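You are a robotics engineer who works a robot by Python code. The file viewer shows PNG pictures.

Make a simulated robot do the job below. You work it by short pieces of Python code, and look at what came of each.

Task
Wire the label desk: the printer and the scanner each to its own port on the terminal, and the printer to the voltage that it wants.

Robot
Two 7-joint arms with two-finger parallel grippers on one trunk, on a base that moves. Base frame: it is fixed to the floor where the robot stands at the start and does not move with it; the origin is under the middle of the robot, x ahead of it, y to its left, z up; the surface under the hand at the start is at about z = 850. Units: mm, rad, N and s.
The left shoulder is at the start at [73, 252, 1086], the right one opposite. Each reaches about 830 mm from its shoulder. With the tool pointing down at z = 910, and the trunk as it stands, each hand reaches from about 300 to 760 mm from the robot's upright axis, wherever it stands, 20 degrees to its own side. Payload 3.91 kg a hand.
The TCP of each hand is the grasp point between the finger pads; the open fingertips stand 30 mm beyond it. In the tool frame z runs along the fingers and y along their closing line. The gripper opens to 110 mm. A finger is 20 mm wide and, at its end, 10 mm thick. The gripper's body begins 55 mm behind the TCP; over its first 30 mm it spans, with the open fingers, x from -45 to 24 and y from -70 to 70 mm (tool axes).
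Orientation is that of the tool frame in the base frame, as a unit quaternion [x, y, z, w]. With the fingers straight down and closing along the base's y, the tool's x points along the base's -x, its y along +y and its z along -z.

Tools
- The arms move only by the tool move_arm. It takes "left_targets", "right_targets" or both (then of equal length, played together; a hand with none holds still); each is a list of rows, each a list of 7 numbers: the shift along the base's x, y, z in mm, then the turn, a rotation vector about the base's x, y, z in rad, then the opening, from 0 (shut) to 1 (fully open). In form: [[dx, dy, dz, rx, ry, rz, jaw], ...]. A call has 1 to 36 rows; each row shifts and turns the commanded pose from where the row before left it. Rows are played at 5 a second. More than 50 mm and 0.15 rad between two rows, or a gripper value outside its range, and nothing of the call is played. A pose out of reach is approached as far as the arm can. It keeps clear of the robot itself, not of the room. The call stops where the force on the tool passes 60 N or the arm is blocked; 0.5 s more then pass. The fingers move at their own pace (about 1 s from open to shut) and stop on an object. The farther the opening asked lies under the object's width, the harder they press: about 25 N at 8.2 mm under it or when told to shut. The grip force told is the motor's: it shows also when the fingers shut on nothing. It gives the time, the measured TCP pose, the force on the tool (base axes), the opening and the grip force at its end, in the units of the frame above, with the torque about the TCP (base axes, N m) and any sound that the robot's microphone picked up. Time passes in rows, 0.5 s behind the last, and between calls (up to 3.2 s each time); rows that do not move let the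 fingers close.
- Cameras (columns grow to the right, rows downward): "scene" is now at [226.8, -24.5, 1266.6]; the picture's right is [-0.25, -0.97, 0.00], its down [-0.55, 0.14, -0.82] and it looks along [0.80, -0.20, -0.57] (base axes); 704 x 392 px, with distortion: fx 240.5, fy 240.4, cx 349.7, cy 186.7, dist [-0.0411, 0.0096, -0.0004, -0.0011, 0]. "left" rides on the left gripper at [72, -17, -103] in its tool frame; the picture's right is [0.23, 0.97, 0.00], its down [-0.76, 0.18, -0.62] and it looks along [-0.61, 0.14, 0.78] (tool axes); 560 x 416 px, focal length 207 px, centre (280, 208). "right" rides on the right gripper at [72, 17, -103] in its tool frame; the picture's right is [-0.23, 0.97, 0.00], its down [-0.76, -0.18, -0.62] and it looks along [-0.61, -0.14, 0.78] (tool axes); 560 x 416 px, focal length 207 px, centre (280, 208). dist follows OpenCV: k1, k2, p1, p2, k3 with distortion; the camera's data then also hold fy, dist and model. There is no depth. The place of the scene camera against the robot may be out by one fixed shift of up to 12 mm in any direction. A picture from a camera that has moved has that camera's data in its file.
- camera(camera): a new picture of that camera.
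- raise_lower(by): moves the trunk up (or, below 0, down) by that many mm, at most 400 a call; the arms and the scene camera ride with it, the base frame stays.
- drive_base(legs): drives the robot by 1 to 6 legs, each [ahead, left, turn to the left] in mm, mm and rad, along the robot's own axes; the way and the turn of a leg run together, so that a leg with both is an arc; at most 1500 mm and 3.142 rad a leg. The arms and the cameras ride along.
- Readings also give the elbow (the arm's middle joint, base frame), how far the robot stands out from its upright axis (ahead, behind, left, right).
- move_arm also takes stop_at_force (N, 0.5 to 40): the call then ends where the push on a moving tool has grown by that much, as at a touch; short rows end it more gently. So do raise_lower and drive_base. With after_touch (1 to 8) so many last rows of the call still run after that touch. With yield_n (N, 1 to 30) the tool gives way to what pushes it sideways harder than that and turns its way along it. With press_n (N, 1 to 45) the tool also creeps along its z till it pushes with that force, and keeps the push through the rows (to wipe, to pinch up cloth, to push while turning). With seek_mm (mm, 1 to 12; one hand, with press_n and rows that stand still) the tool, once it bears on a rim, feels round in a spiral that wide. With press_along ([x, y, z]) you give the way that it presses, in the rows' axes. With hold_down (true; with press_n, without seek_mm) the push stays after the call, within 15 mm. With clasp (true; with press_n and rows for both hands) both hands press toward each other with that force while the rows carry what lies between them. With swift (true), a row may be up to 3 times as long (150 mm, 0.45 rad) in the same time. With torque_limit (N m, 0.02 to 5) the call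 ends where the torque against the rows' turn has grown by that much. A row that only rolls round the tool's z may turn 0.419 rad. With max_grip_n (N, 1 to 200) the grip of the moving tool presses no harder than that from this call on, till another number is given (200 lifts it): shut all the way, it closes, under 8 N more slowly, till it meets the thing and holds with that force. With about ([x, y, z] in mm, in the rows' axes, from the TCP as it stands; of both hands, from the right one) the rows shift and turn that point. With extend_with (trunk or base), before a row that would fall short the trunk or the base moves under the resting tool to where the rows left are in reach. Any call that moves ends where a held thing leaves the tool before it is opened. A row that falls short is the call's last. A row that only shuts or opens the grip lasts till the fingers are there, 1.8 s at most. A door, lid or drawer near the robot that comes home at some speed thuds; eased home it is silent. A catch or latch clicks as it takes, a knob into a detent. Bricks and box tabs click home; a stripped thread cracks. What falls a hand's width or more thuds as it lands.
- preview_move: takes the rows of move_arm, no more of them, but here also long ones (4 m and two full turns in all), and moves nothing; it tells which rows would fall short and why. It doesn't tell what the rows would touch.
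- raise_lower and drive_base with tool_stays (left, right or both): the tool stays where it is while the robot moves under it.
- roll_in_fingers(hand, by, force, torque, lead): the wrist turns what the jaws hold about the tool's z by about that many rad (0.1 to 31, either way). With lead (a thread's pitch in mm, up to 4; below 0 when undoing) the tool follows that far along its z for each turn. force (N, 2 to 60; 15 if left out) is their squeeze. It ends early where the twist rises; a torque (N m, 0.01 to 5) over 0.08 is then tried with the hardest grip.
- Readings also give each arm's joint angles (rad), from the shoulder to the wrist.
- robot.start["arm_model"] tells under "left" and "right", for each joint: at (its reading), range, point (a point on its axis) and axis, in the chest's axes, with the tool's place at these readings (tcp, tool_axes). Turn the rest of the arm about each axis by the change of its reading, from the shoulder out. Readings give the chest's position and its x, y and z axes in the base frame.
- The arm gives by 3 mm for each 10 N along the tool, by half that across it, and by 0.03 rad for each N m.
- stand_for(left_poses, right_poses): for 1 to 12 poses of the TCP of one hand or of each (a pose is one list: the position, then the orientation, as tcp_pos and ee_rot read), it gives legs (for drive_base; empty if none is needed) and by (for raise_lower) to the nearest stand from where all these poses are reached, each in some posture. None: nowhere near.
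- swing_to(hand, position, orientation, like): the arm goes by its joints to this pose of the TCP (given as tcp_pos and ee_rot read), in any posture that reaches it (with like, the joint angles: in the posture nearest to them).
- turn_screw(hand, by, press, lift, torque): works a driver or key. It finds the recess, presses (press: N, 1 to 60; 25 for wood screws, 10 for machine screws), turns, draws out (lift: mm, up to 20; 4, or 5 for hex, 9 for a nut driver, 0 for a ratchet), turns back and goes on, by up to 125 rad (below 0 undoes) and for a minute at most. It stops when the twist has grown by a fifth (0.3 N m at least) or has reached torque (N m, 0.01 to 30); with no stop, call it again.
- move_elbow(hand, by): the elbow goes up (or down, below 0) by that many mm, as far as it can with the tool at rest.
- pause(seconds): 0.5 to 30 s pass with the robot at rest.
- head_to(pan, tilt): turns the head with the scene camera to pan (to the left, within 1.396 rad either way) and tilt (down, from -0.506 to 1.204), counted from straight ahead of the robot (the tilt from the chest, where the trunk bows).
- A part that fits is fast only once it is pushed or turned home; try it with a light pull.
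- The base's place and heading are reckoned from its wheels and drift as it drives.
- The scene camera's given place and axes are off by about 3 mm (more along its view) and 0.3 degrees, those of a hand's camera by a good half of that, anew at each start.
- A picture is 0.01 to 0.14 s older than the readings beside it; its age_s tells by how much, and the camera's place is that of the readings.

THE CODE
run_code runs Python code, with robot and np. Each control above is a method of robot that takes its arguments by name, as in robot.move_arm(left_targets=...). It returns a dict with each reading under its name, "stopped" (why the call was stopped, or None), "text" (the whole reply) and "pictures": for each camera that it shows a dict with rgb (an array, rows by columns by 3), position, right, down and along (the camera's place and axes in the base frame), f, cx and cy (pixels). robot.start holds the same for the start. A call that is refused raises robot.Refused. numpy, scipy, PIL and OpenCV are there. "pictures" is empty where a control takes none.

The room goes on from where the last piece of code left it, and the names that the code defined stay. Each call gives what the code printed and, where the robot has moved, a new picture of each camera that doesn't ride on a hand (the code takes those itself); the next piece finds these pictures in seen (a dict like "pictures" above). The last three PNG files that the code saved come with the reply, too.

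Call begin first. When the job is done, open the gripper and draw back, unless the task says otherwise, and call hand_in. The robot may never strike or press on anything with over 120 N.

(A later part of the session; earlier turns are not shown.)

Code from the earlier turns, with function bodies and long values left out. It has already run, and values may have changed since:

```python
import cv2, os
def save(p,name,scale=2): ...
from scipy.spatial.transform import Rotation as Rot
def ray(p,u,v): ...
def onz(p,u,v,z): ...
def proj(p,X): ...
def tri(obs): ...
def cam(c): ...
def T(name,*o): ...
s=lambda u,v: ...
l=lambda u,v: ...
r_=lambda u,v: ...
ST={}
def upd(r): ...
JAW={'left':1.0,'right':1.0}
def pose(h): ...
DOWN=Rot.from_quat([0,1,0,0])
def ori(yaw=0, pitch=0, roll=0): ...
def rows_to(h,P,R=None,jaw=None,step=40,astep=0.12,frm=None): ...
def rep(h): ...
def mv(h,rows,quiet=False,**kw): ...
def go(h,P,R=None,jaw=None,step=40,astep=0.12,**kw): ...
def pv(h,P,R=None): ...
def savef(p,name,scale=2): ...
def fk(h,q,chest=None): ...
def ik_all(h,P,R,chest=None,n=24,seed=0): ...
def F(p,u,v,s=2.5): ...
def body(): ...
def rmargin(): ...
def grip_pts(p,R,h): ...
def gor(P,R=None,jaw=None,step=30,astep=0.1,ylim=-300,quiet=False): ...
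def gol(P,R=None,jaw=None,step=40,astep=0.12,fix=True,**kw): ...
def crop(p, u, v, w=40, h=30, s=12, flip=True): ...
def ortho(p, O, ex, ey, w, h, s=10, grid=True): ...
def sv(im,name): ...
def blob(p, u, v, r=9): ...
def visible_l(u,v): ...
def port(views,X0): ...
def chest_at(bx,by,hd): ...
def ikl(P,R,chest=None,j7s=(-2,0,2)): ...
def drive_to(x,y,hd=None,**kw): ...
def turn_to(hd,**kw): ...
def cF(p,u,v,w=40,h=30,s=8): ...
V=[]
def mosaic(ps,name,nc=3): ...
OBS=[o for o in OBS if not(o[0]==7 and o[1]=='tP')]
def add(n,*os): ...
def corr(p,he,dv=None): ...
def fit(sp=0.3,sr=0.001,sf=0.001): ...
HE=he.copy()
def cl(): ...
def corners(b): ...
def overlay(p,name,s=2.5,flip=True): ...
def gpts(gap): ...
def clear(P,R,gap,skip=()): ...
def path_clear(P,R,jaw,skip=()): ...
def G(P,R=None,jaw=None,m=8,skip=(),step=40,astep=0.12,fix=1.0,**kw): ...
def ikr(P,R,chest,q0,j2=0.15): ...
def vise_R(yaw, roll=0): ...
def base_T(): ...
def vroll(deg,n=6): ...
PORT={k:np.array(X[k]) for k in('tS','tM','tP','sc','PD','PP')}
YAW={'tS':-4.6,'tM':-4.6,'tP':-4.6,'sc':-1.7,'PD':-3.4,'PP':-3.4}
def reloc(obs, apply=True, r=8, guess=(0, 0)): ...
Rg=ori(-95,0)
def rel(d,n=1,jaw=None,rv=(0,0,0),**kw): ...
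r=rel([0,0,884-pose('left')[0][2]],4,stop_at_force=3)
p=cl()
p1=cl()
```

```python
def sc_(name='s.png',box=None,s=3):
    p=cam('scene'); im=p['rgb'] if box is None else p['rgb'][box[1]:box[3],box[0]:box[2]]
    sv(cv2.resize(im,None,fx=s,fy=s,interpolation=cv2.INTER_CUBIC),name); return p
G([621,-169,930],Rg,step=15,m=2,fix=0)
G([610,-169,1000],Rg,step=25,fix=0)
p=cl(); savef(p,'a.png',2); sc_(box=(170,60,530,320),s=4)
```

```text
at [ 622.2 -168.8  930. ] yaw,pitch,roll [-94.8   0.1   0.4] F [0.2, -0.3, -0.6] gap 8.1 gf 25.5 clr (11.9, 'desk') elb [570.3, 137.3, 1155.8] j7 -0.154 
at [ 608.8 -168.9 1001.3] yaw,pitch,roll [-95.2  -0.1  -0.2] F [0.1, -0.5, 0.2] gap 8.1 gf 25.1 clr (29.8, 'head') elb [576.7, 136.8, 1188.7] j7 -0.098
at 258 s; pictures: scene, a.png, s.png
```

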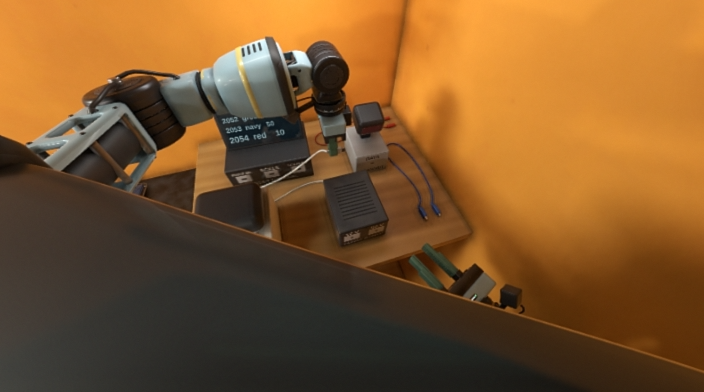

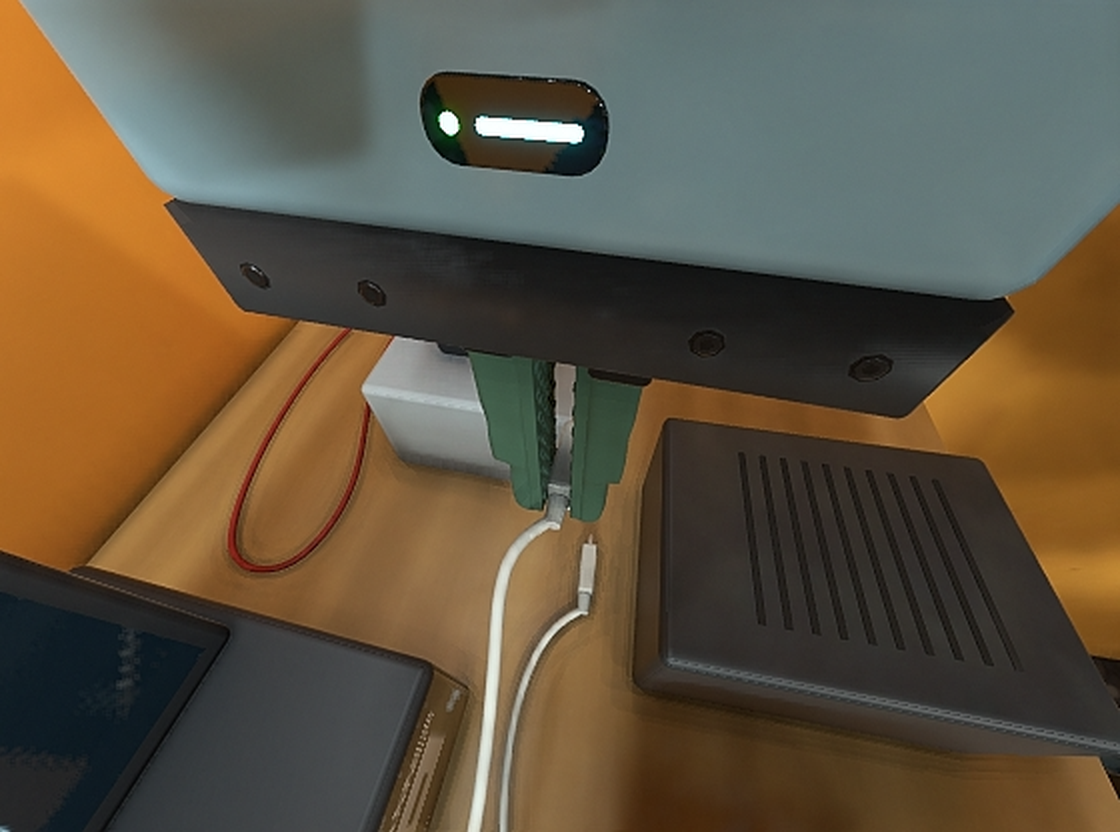

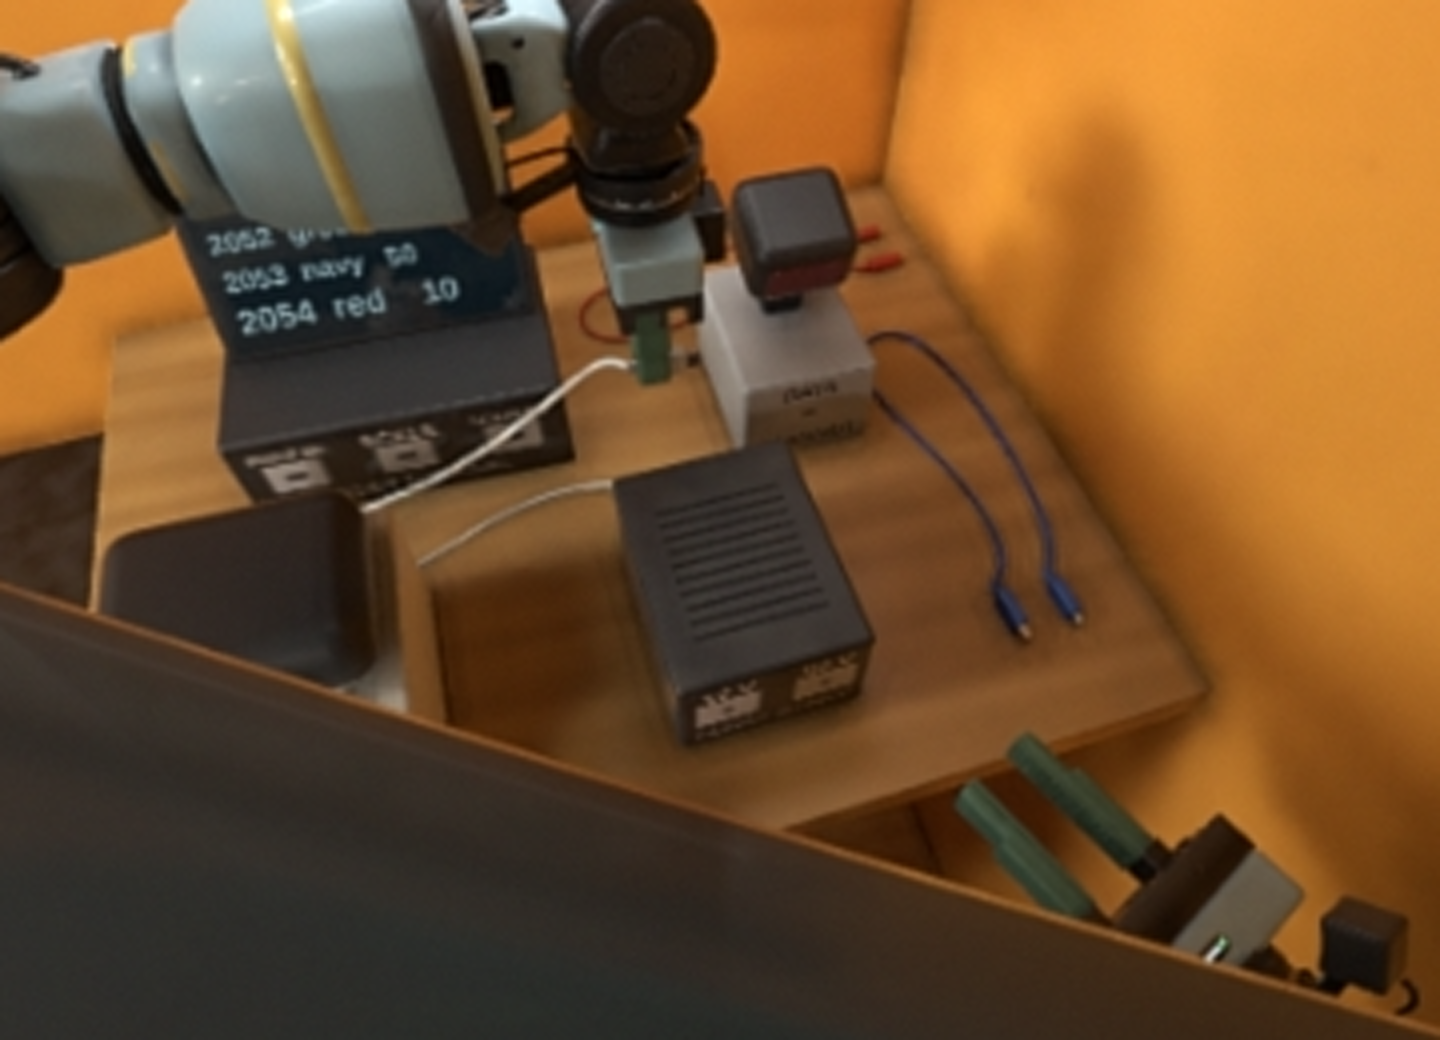

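```python
_g0=gpts
def gpts(gap): return np.vstack([_g0(gap),[[-72,y,z] for y in(-30,0,30) for z in(-110,-160)]])
def vise():
    p,R=pose('right'); z=R.apply([0,0,1]); return p+30*z,z,np.degrees(np.arctan2(z[1],z[0]))
tipv,zv,yv=vise(); print(tipv,zv,yv)
Rv=ori(yv-180,0)
G([500,-180,1010],ori(-125,0),step=25,fix=0)
sc_('s1.png',box=(170,60,530,320),s=3)
G(tipv+zv*55+[0,0,26.5],Rv,step=25)
p=cl(); savef(p,'a.png',2); pr=cam('right'); save(pr,'b.png',2)
```

```text
[ 308.79 -252.78  959.05] [0.94 0.35 0.01] 20.523110790345985
at [ 499.7 -179.6 1008.4] yaw,pitch,roll [-124.9    0.1   -0.1] F [-0.5, -0.1, -0.2] gap 8.1 gf 25.2 clr (33.0, 'head') elb [576.8, 117.8, 1183.7] j7 -0.265 
at [ 359.  -234.   985.5] yaw,pitch,roll [-159.9   -0.2    0.3] F [-0.2, -0.3, -0.2] gap 8.1 gf 25.2 clr (29.9, 'ps') elb [537.6, 16.6, 1168.3] j7 -0.503
at 263 s; pictures: scene, s1.png, a.png, b.png
```

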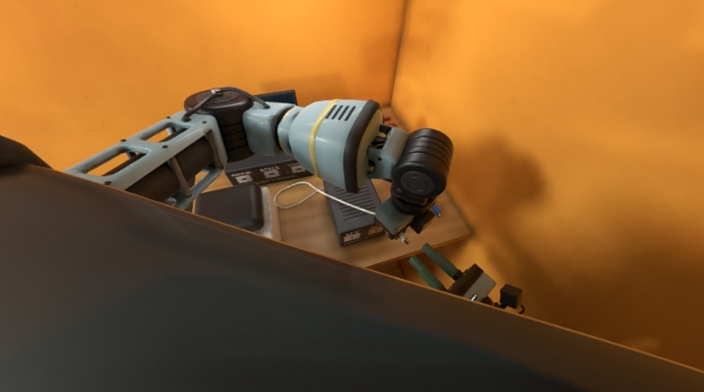

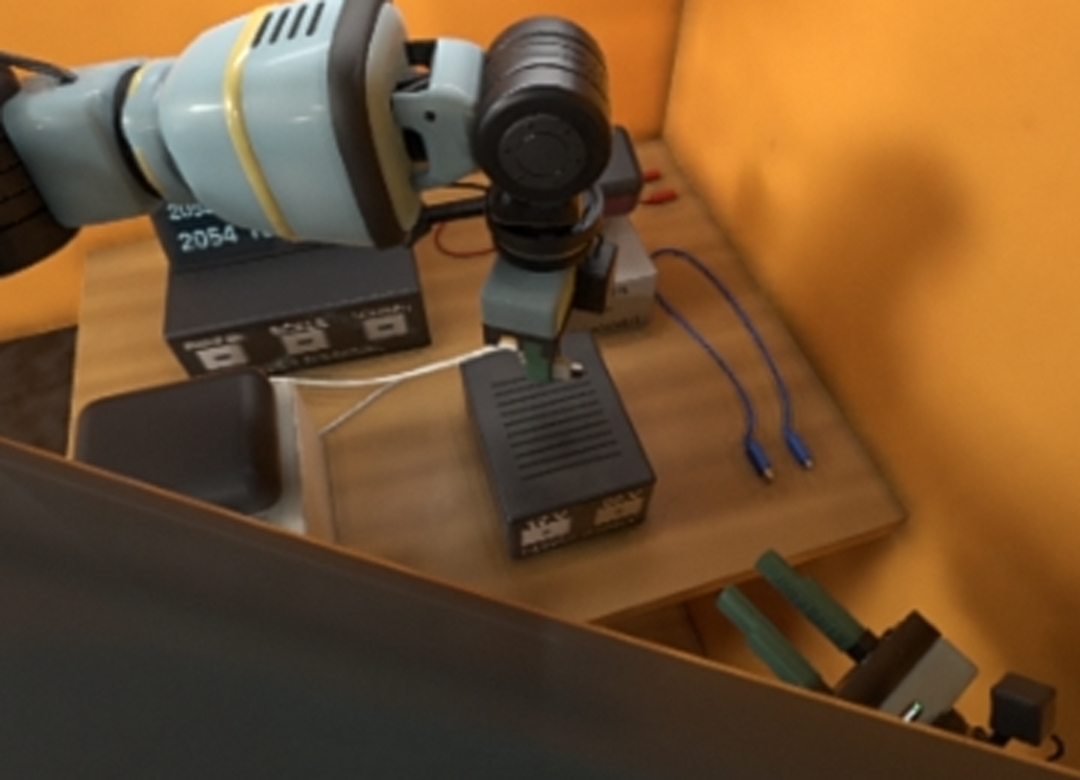

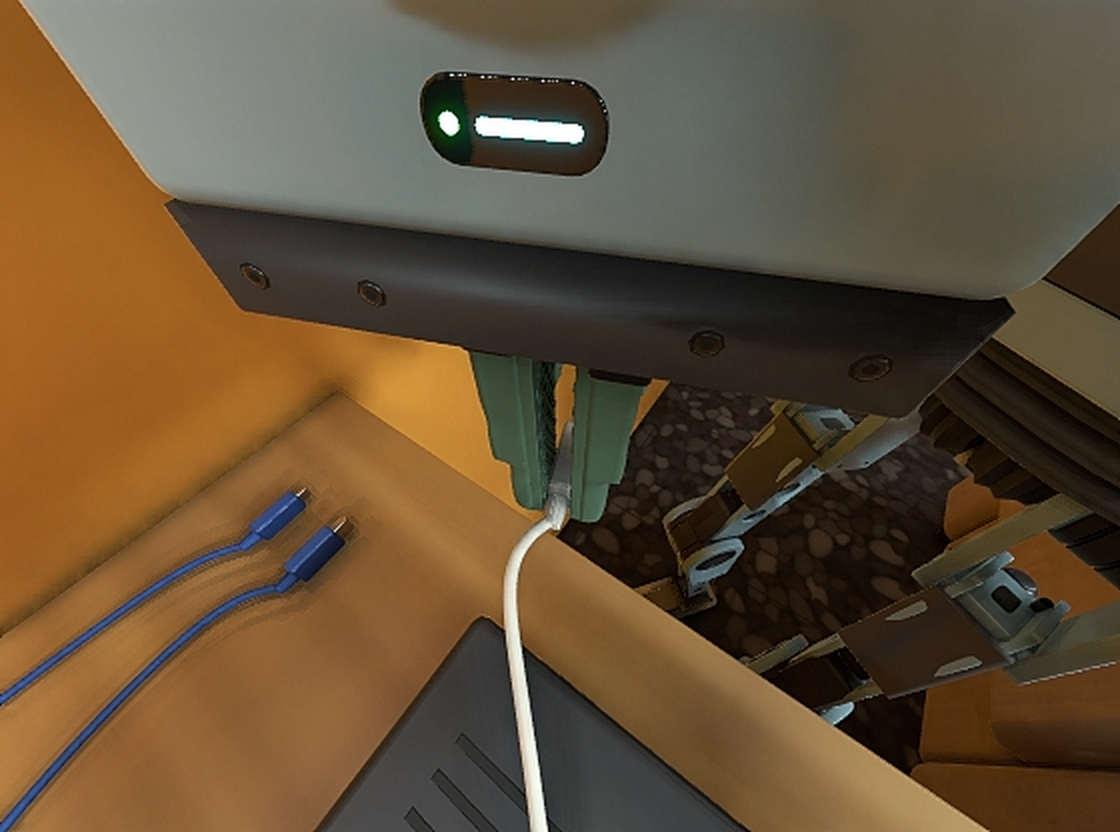

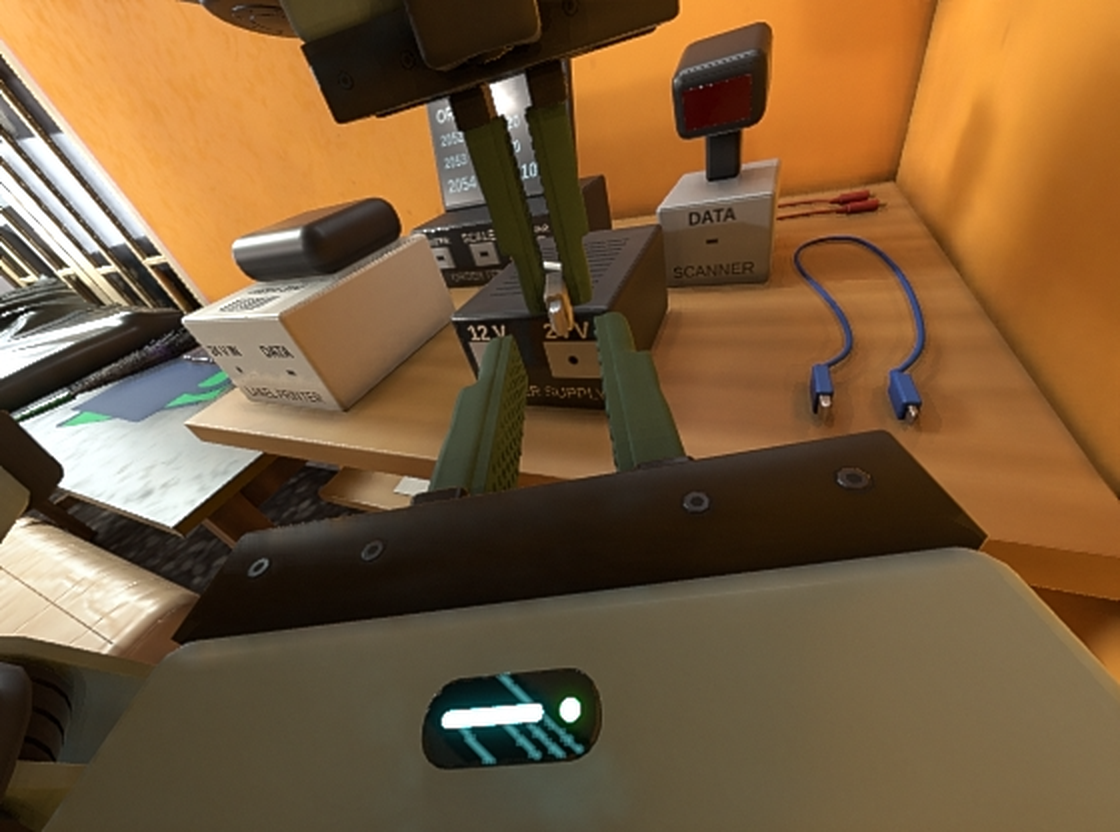

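```python
G(tipv+zv*15.5+[0,0,26.5],Rv,step=10,stop_at_force=4)
p=cl(); pr=cam('right'); ps=cam('scene')
def zoom(p,Xc,w=40,h=30,s=8,flip=False): return crop(p,*proj(p,Xc),w,h,s,flip)
sv(np.vstack([np.hstack([zoom(pr,tipv),zoom(p,tipv,flip=True)]),np.hstack([zoom(ps,tipv),zoom(pr,tipv,20,15,16)])]),'a.png')
```

```text
at [ 323.4 -247.8  986. ] yaw,pitch,roll [-159.5   -0.2   -0.3] F [0.0, -0.7, 0.7] gap 8.1 gf 24.9 clr (43.9, 'ps') elb [520.9, -8.7, 1160.0] j7 -0.428
at 266 s; pictures: scene, a.png
```

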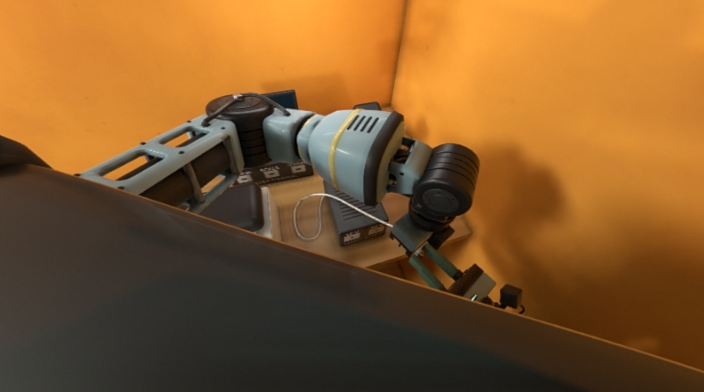

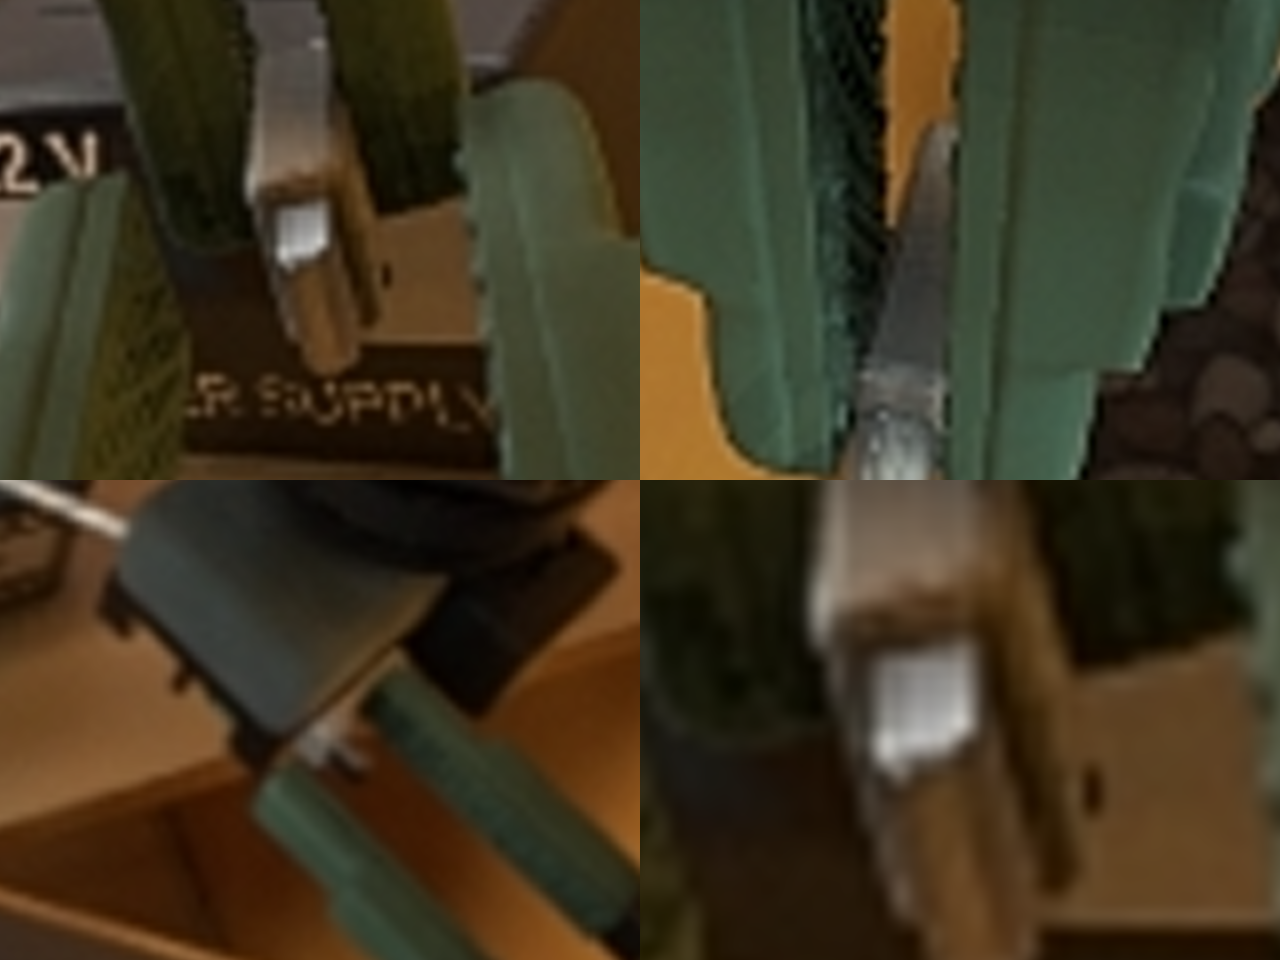

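```python
mv('right',[[0,0,0,0,0,0,0.0]]*2); rep('left')
if ST['right_finger_gap']>5:
    rel([0,0,0],2,jaw=0.29)
    p0=cl()
    vroll(90)
    p=cl(); pr=cam('right'); ps=cam('scene')
    sv(np.vstack([np.hstack([zoom(p0,tipv+zv*15,flip=True),zoom(p,tipv+zv*15,flip=True)]),np.hstack([zoom(ps,tipv),zoom(pr,tipv)])]),'a.png')
```

```text
right p [ 280.7 -263.3  958.8] z [0.936, 0.352, 0.01] y [0.352, -0.936, 0.0] F [-0.5, 0.3, -0.1] T [0.0, 0.01, 0.02] gap 7.9 gf 25.3 stop None
left p [ 323.6 -247.9  986.2] z [0.001, 0.004, -1.0] y [0.35, -0.937, -0.004] F [0.5, 1.0, 0.3] T [0.0, 0.02, 0.0] gap 8.1 gf 25.2 stop None
left p [ 323.6 -247.9  986.2] z [0.001, 0.004, -1.0] y [0.35, -0.937, -0.004] F [0.4, -0.1, 0.9] T [-0.01, 0.0, 0.01] gap 32.0 gf 0.1 stop None
right p [ 279.7 -262.4  960.3] z [0.934, 0.356, 0.01] y [0.01, 0.002, -1.0] F [0.9, -0.5, 0.0] T [0.01, 0.05, -0.03] gap 8.0 gf 25.7 stop None
    [-139.1, -136.7, 955.1] [-0.382, -0.089, 0.002, 2.201, -1.702, 1.051, 0.122] 118
at 272 s; pictures: scene, a.png
```

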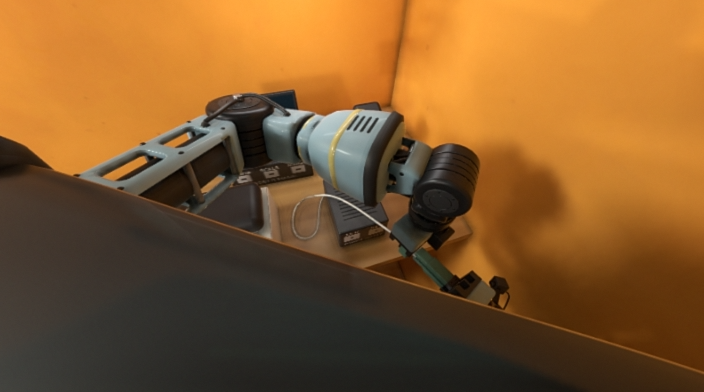

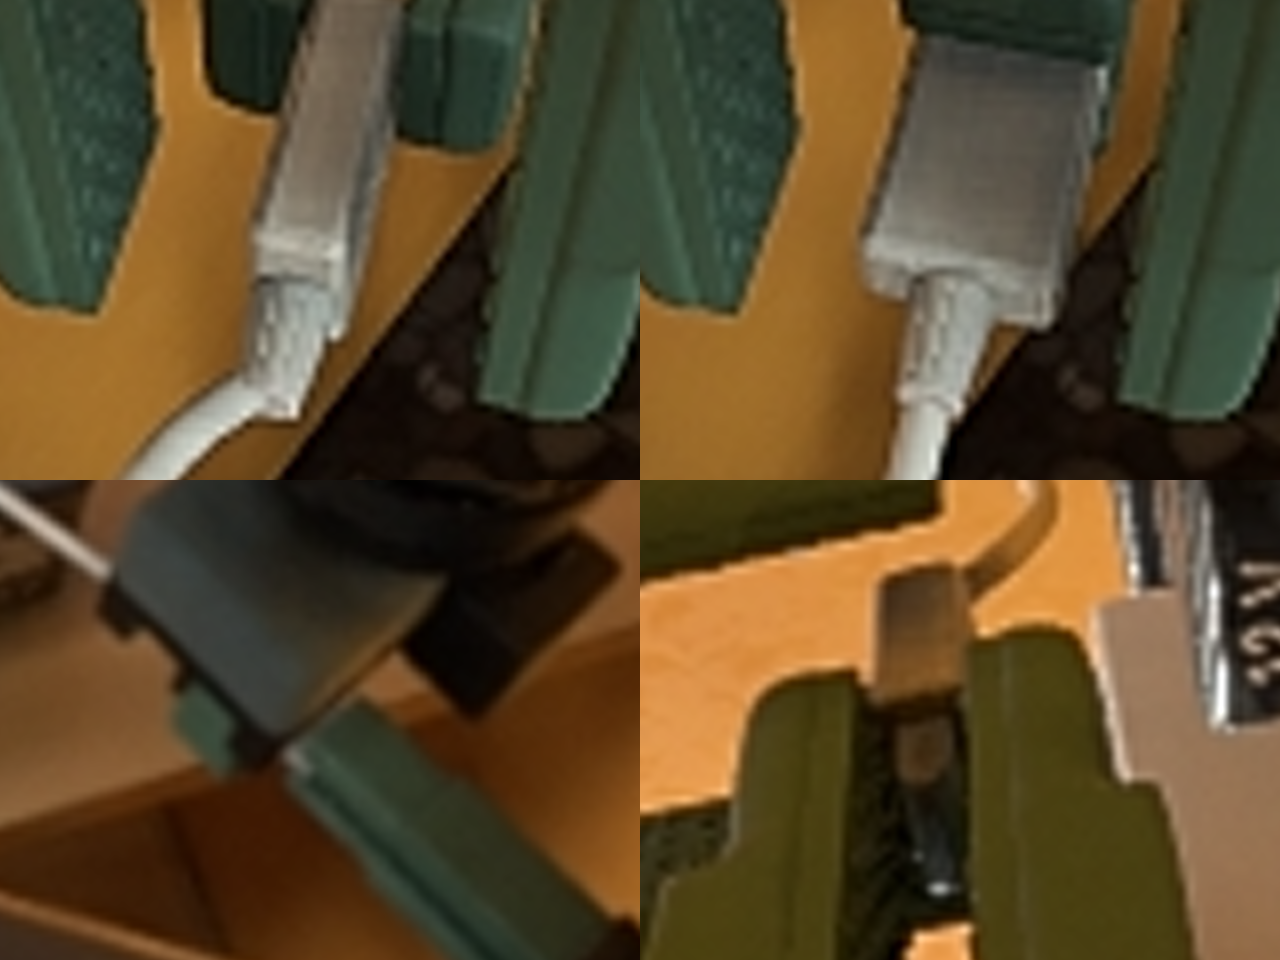

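```python
rel(-zv*1.0+[0,0,-4],2)
rel([0,0,0],2,jaw=0.0); rep('right')
mv('right',[[0,0,0,0,0,0,0.3]]*2); rep('left')
p=cl(); pr=cam('right')
rel(zv*25,3)
p2=cl(); pr2=cam('right')
def tool2w(p,v): P,R=p['tcp']; return P+R.apply(v)
def tdir(p,v): return p['tcp'][1].apply(v)
def top_view(p,z,s=12,c=(-15,0),w=22,h=28): return ortho(p,tool2w(p,[c[0],c[1],z]),tdir(p,[0,-1,0]),tdir(p,[1,0,0]),w,h,s)
def side_view(pr,p,y,s=12): return ortho(pr,tool2w(p,[-15,y,22]),tdir(p,[-1,0,0]),tdir(p,[0,0,1]),28,28,s)
sv(np.hstack([top_view(p2,18),side_view(pr2,p2,-8)]),'a.png'); save(pr2,'b.png',2)
```

```text
left p [ 322.7 -248.5  982.6] z [0.001, 0.006, -1.0] y [0.35, -0.937, -0.006] F [0.3, 0.6, 0.1] T [-0.01, 0.01, 0.0] gap 32.0 gf 0.1 stop None
left p [ 322.7 -248.7  982.5] z [0.001, 0.008, -1.0] y [0.348, -0.937, -0.008] F [-1.9, 2.5, -0.2] T [0.03, 0.02, -0.03] gap 17.1 gf 24.9 stop None
right p [ 280.  -263.5  960.8] z [0.936, 0.351, 0.007] y [0.007, 0.0, -1.0] F [1.0, -3.1, -0.1] T [-0.01, -0.01, -0.1] gap 7.9 gf 24.8 stop None
right p [ 279.4 -262.8  959.8] z [0.936, 0.351, 0.007] y [0.007, 0.0, -1.0] F [-0.4, -0.1, 1.0] T [-0.03, 0.0, 0.0] gap 32.8 gf 0.0 stop None
left p [ 323.8 -248.2  981.3] z [0.001, 0.004, -1.0] y [0.35, -0.937, -0.004] F [-1.1, -0.6, 0.3] T [-0.01, 0.02, -0.02] gap 17.1 gf 24.9 stop None
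left p [ 346.3 -239.7  981.2] z [0.001, 0.006, -1.0] y [0.35, -0.937, -0.006] F [-0.8, -0.1, 0.1] T [0.03, -0.01, 0.0] gap 17.1 gf 24.9 stop None
at 276 s; pictures: scene, a.png, b.png
```

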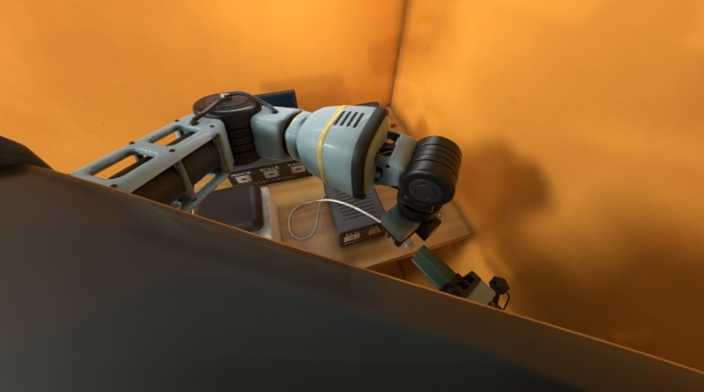

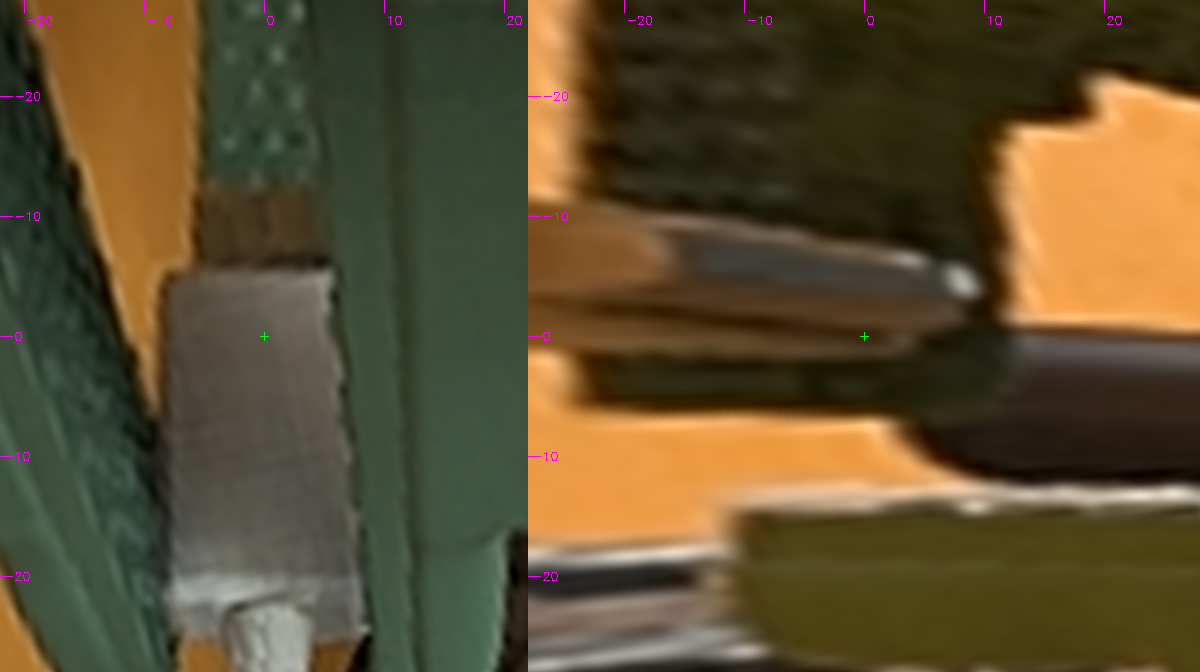

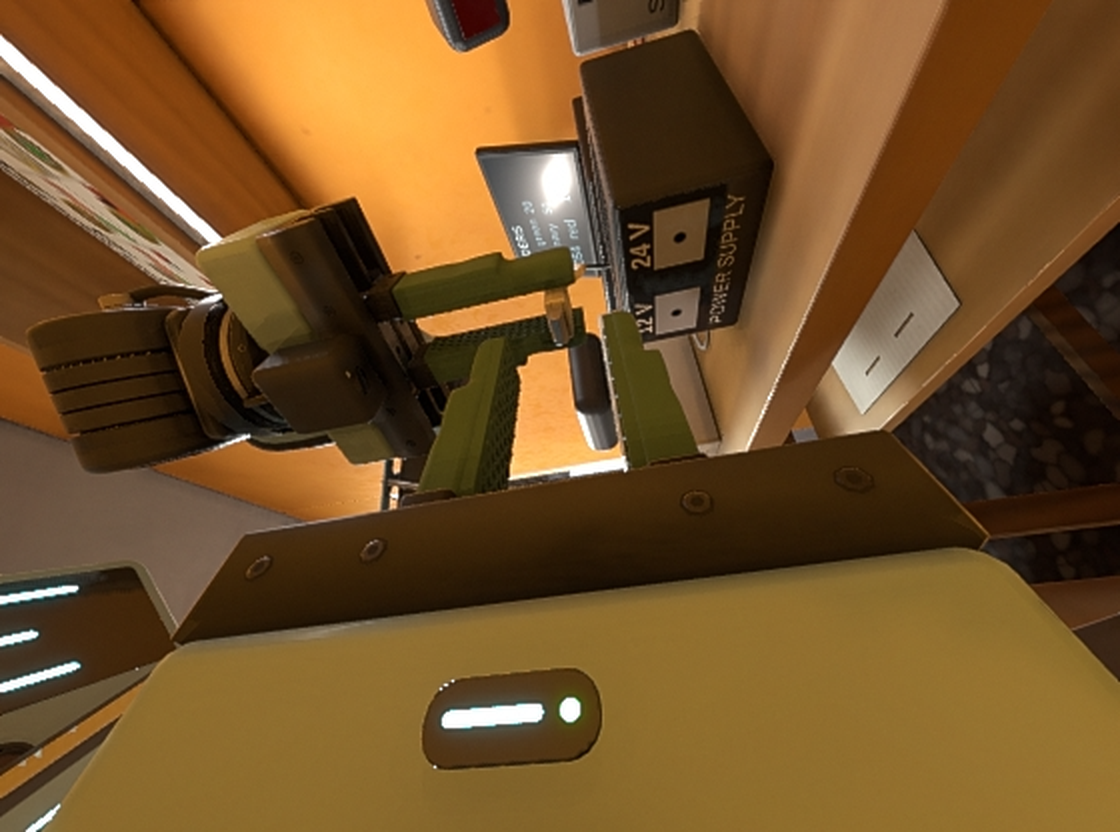

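```python
G([355,-235,978],ori(-50,0),step=20)
p2=cl(); pr2=cam('right')
sv(np.hstack([top_view(p2,18),side_view(pr2,p2,-8.5)]),'a.png'); save(pr2,'b.png',2)
```

```text
at [ 354.2 -235.3  977.6] yaw,pitch,roll [-50.3   0.1   0. ] F [0.4, 0.6, -0.9] gap 17.1 gf 24.8 clr (32.0, 'ps') elb [520.5, 16.2, 1123.4] j7 1.367
at 282 s; pictures: scene, a.png, b.png
```

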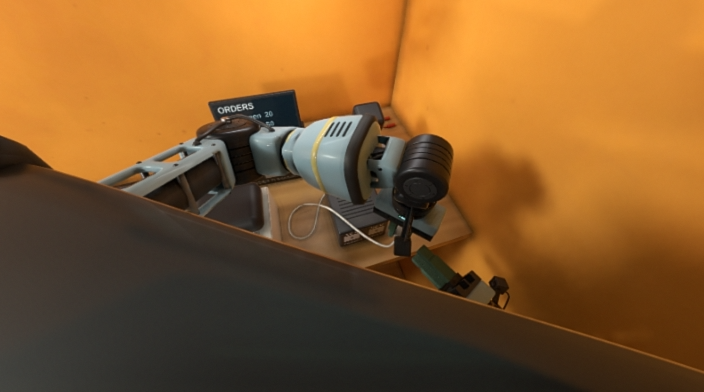

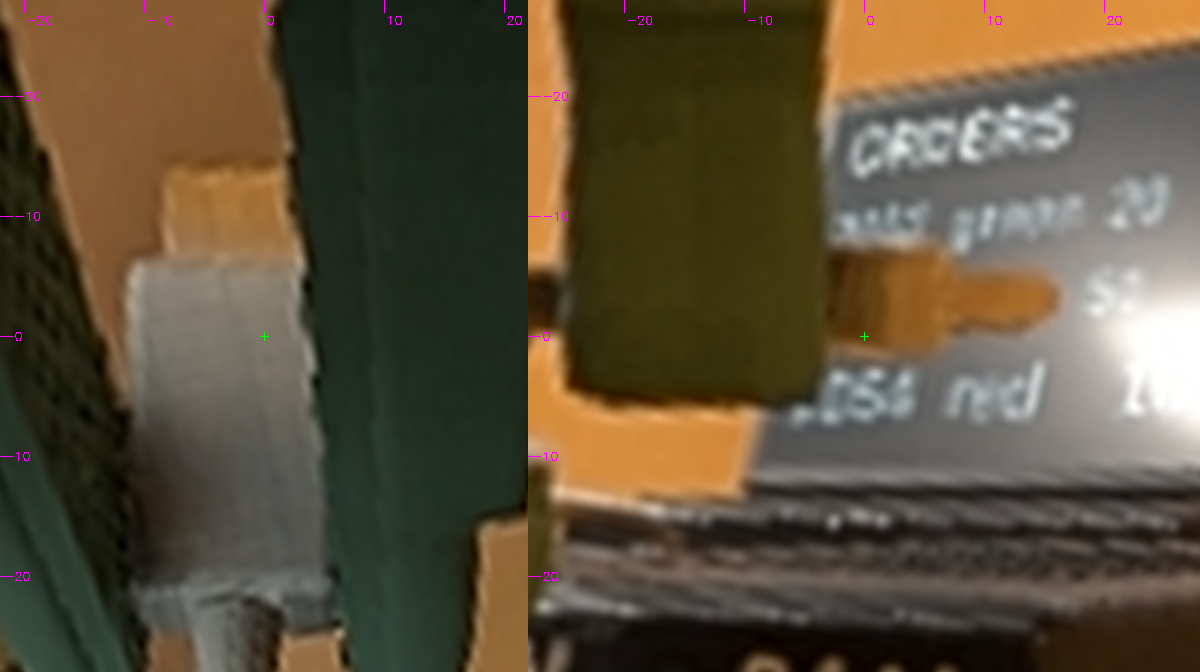

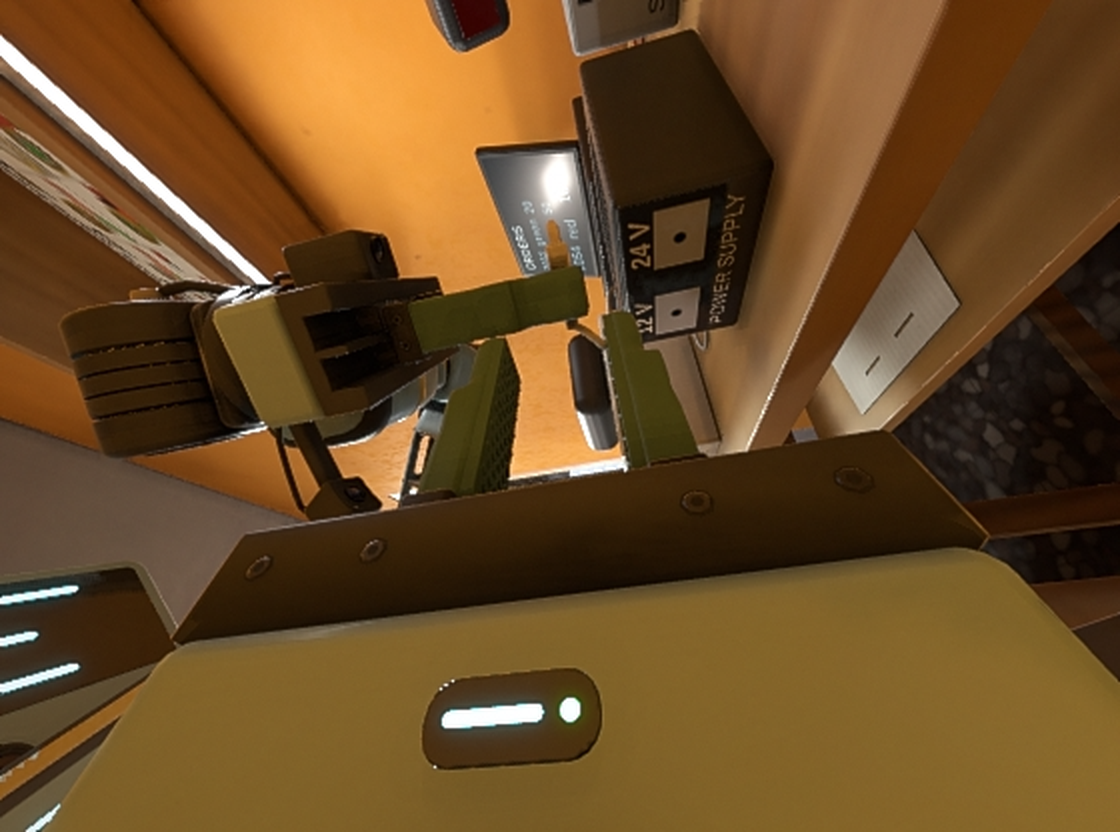

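```python
def cam_in_tool(p):
    P,R=p['tcp']; C=np.array([p['right'],p['down'],p['along']]).T
    return R.inv().apply(p['position']-P),R.inv()*Rot.from_matrix(C)
ps_=[cam_in_tool(p) for p in V]
pm=np.mean([a for a,b in ps_],0); Rm=Rot.concatenate([b for a,b in ps_]).mean()
for a,b in ps_: print(a,np.degrees((b*Rm.inv()).as_rotvec()))
print(pm,Rm.as_matrix().T)
def from_tcp(p,w=1.0):
    P,R=p['tcp']; q=dict(p); C1=Rot.from_matrix(np.array([p['right'],p['down'],p['along']]).T); C2=R*Rm
    C=(Rot.from_rotvec(w*(C2*C1.inv()).as_rotvec())*C1).as_matrix()
    q.update(position=(1-w)*p['position']+w*(P+R.apply(pm)),right=C[:,0],down=C[:,1],along=C[:,2]); return q
for w in (0,0.5,1):
    rs=[]
    for n in ('sc','tS','tM','tP'):
        Xn,res=tri([(corr(from_tcp(V[i],w),HE),a,b) for i,m,a,b in OBS if m==n and i<9]); rs+=res
    print(w,np.sqrt(np.mean(np.square(rs))))
r=robot.camera(camera='left'); print(r.keys()); print(ST['left_tcp_pos'],ST['left_ee_rot'],r['pictures']['left']['position'])
for i in range(3):
    r=upd(robot.pause(seconds=0.5)); print(ST['left_tcp_pos'],ST['left_ee_rot'],cam('left')['position'])
```

```text
[  71.53  -17.25 -103.79] [ 0.11  0.01 -0.07]
[  72.42  -15.62 -105.34] [-0.16  0.06  0.01]
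[  73.78  -15.47 -104.46] [-0.09  0.16 -0.08]
[  72.48  -15.68 -103.75] [ 0.04  0.01 -0.06]
[  71.23  -15.89 -103.97] [ 0.02 -0.17  0.08]
[  73.    -16.17 -102.49] [ 0.01 -0.1   0.05]
[  70.9   -16.39 -102.73] [0.1  0.01 0.04]
[  74.19  -16.81 -104.42] [-0.05  0.05 -0.04]
[  73.83  -16.85 -103.23] [ 0.02 -0.03  0.06]
[  72.6   -16.24 -103.8 ] [[ 0.23  0.97 -0.  ]
 [-0.76  0.18 -0.62]
 [-0.61  0.14  0.78]]
0 0.5454356057317857
0.5 0.32901367752724203
1 0.544288526426931
dict_keys(['stopped', 'text', 'taken', 'pictures'])
[354.2, -235.1, 977.6] [0.425, 0.905, 0.0, 0.001] [ 295.4 -188.1 1082.5]
[354.2, -235.1, 977.6] [0.425, 0.905, 0.001, 0.0] [ 295.5 -188.1 1082.4]
[354.2, -235.1, 977.6] [0.425, 0.905, 0.0, 0.001] [ 295.5 -188.1 1082.4]
[354.2, -235.1, 977.6] [0.425, 0.905, 0.0, 0.001] [ 295.5 -188.1 1082.4]
at 283 s; pictures: scene
```

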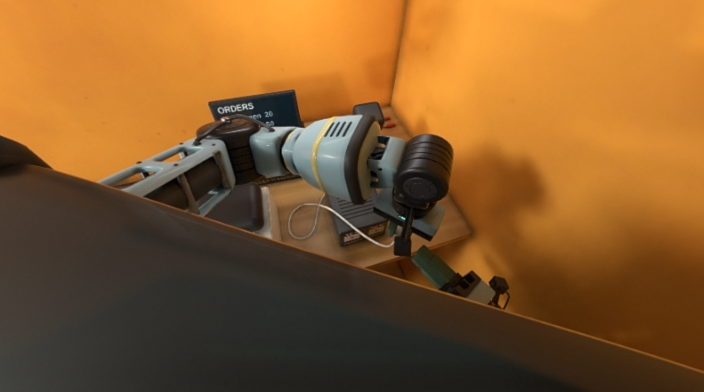

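```python
pm=(pm*9+np.array([72,-17,-103])*4)/13
_C=Rm.as_matrix(); TC=corr(dict(position=pm,right=_C[:,0],down=_C[:,1],along=_C[:,2],f=206.9),HE)
RTC=Rot.from_matrix(np.array([TC['right'],TC['down'],TC['along']]).T)
def cl():
    upd(robot.pause(seconds=0.5)); p=cam('left'); p['tcp']=pose('left'); q=corr(from_tcp(p,0.5),HE)
    R=Rot.from_matrix(np.array([q['right'],q['down'],q['along']]).T)*RTC.inv(); q['tcp']=(q['position']-R.apply(TC['position']),R); return q
def G(P,R=None,jaw=None,m=8,skip=(),step=40,astep=0.12,fix=2.2,**kw):
    P=np.array(P,float); c=path_clear(P,R,jaw,skip)
    if c[0]<m: raise RuntimeError(f'clearance {c}')
    r=go('left',P,R,jaw,step,astep,quiet=True,**kw)
    if fix and not r['stopped']:
        p,Rr=pose('left'); e=np.linalg.norm(p-P); ea=0 if R is None else (R*Rr.inv()).magnitude()
        if (e>fix or ea>0.012) and e<12: r=go('left',P,R,quiet=True,**kw)
    p,Rr=pose('left'); E=(Rr*DOWN.inv()).as_euler('yxz',degrees=True)
    print('at',p,'ypr',np.round([E[2],-E[0],E[1]],1),'F',ST['left_wrist_force'],'gap',ST['left_finger_gap'],'clr',c,'elb',ST['left_elbow'],'j7',ST['left_joint angles'][6],'STOP '+r['stopped'] if r['stopped'] else '')
    return r
def nrm(n): a=np.radians(YAW[n]); return np.array([np.cos(a),np.sin(a),0]),np.array([-np.sin(a),np.cos(a),0])
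def tcp_for(n,tip,stand,R=None):
    R=ori(YAW[n],0) if R is None else R
    return PORT[n]-nrm(n)[0]*stand-R.apply(tip),R
TIP=np.array([-29,0,21.5])
G([400,-200,1020],ori(-40,0),step=25,fix=0)
G([520,-90,1020],ori(-20,0),step=25,fix=0)
sc_('s1.png',box=(170,60,530,320),s=3)
G([600,-55,990],ori(YAW['tP'],0),step=25,fix=0)
G([606,-55,945],ori(YAW['tP'],0),step=25,fix=0)
p=cl(); savef(p,'a.png',2.5)
```

```text
at [ 399.1 -200.2 1020.9] ypr [-40.1  -0.1  -0.4] F [-0.1, 0.1, -0.6] gap 17.1 clr (31.6, 'ps') elb [556.6, 62.5, 1157.8] j7 1.499 
at [ 518.3  -90.1 1022. ] ypr [-19.9  -0.2   0.3] F [0.0, 0.7, -0.4] gap 17.1 clr (60.1, 'ps') elb [572.8, 211.7, 1173.4] j7 1.496 
at [601.4 -55.3 989.3] ypr [-5.   0.3  0. ] F [0.0, 0.1, -0.1] gap 17.1 clr (45.5, 'term') elb [564.7, 250.5, 1177.2] j7 1.464 
at [606.  -55.3 945.2] ypr [-5.   0.1  0.1] F [-0.1, -0.4, 0.0] gap 17.1 clr (20.0, 'lid') elb [560.0, 249.4, 1159.2] j7 1.428
at 289 s; pictures: scene, s1.png, a.png
```

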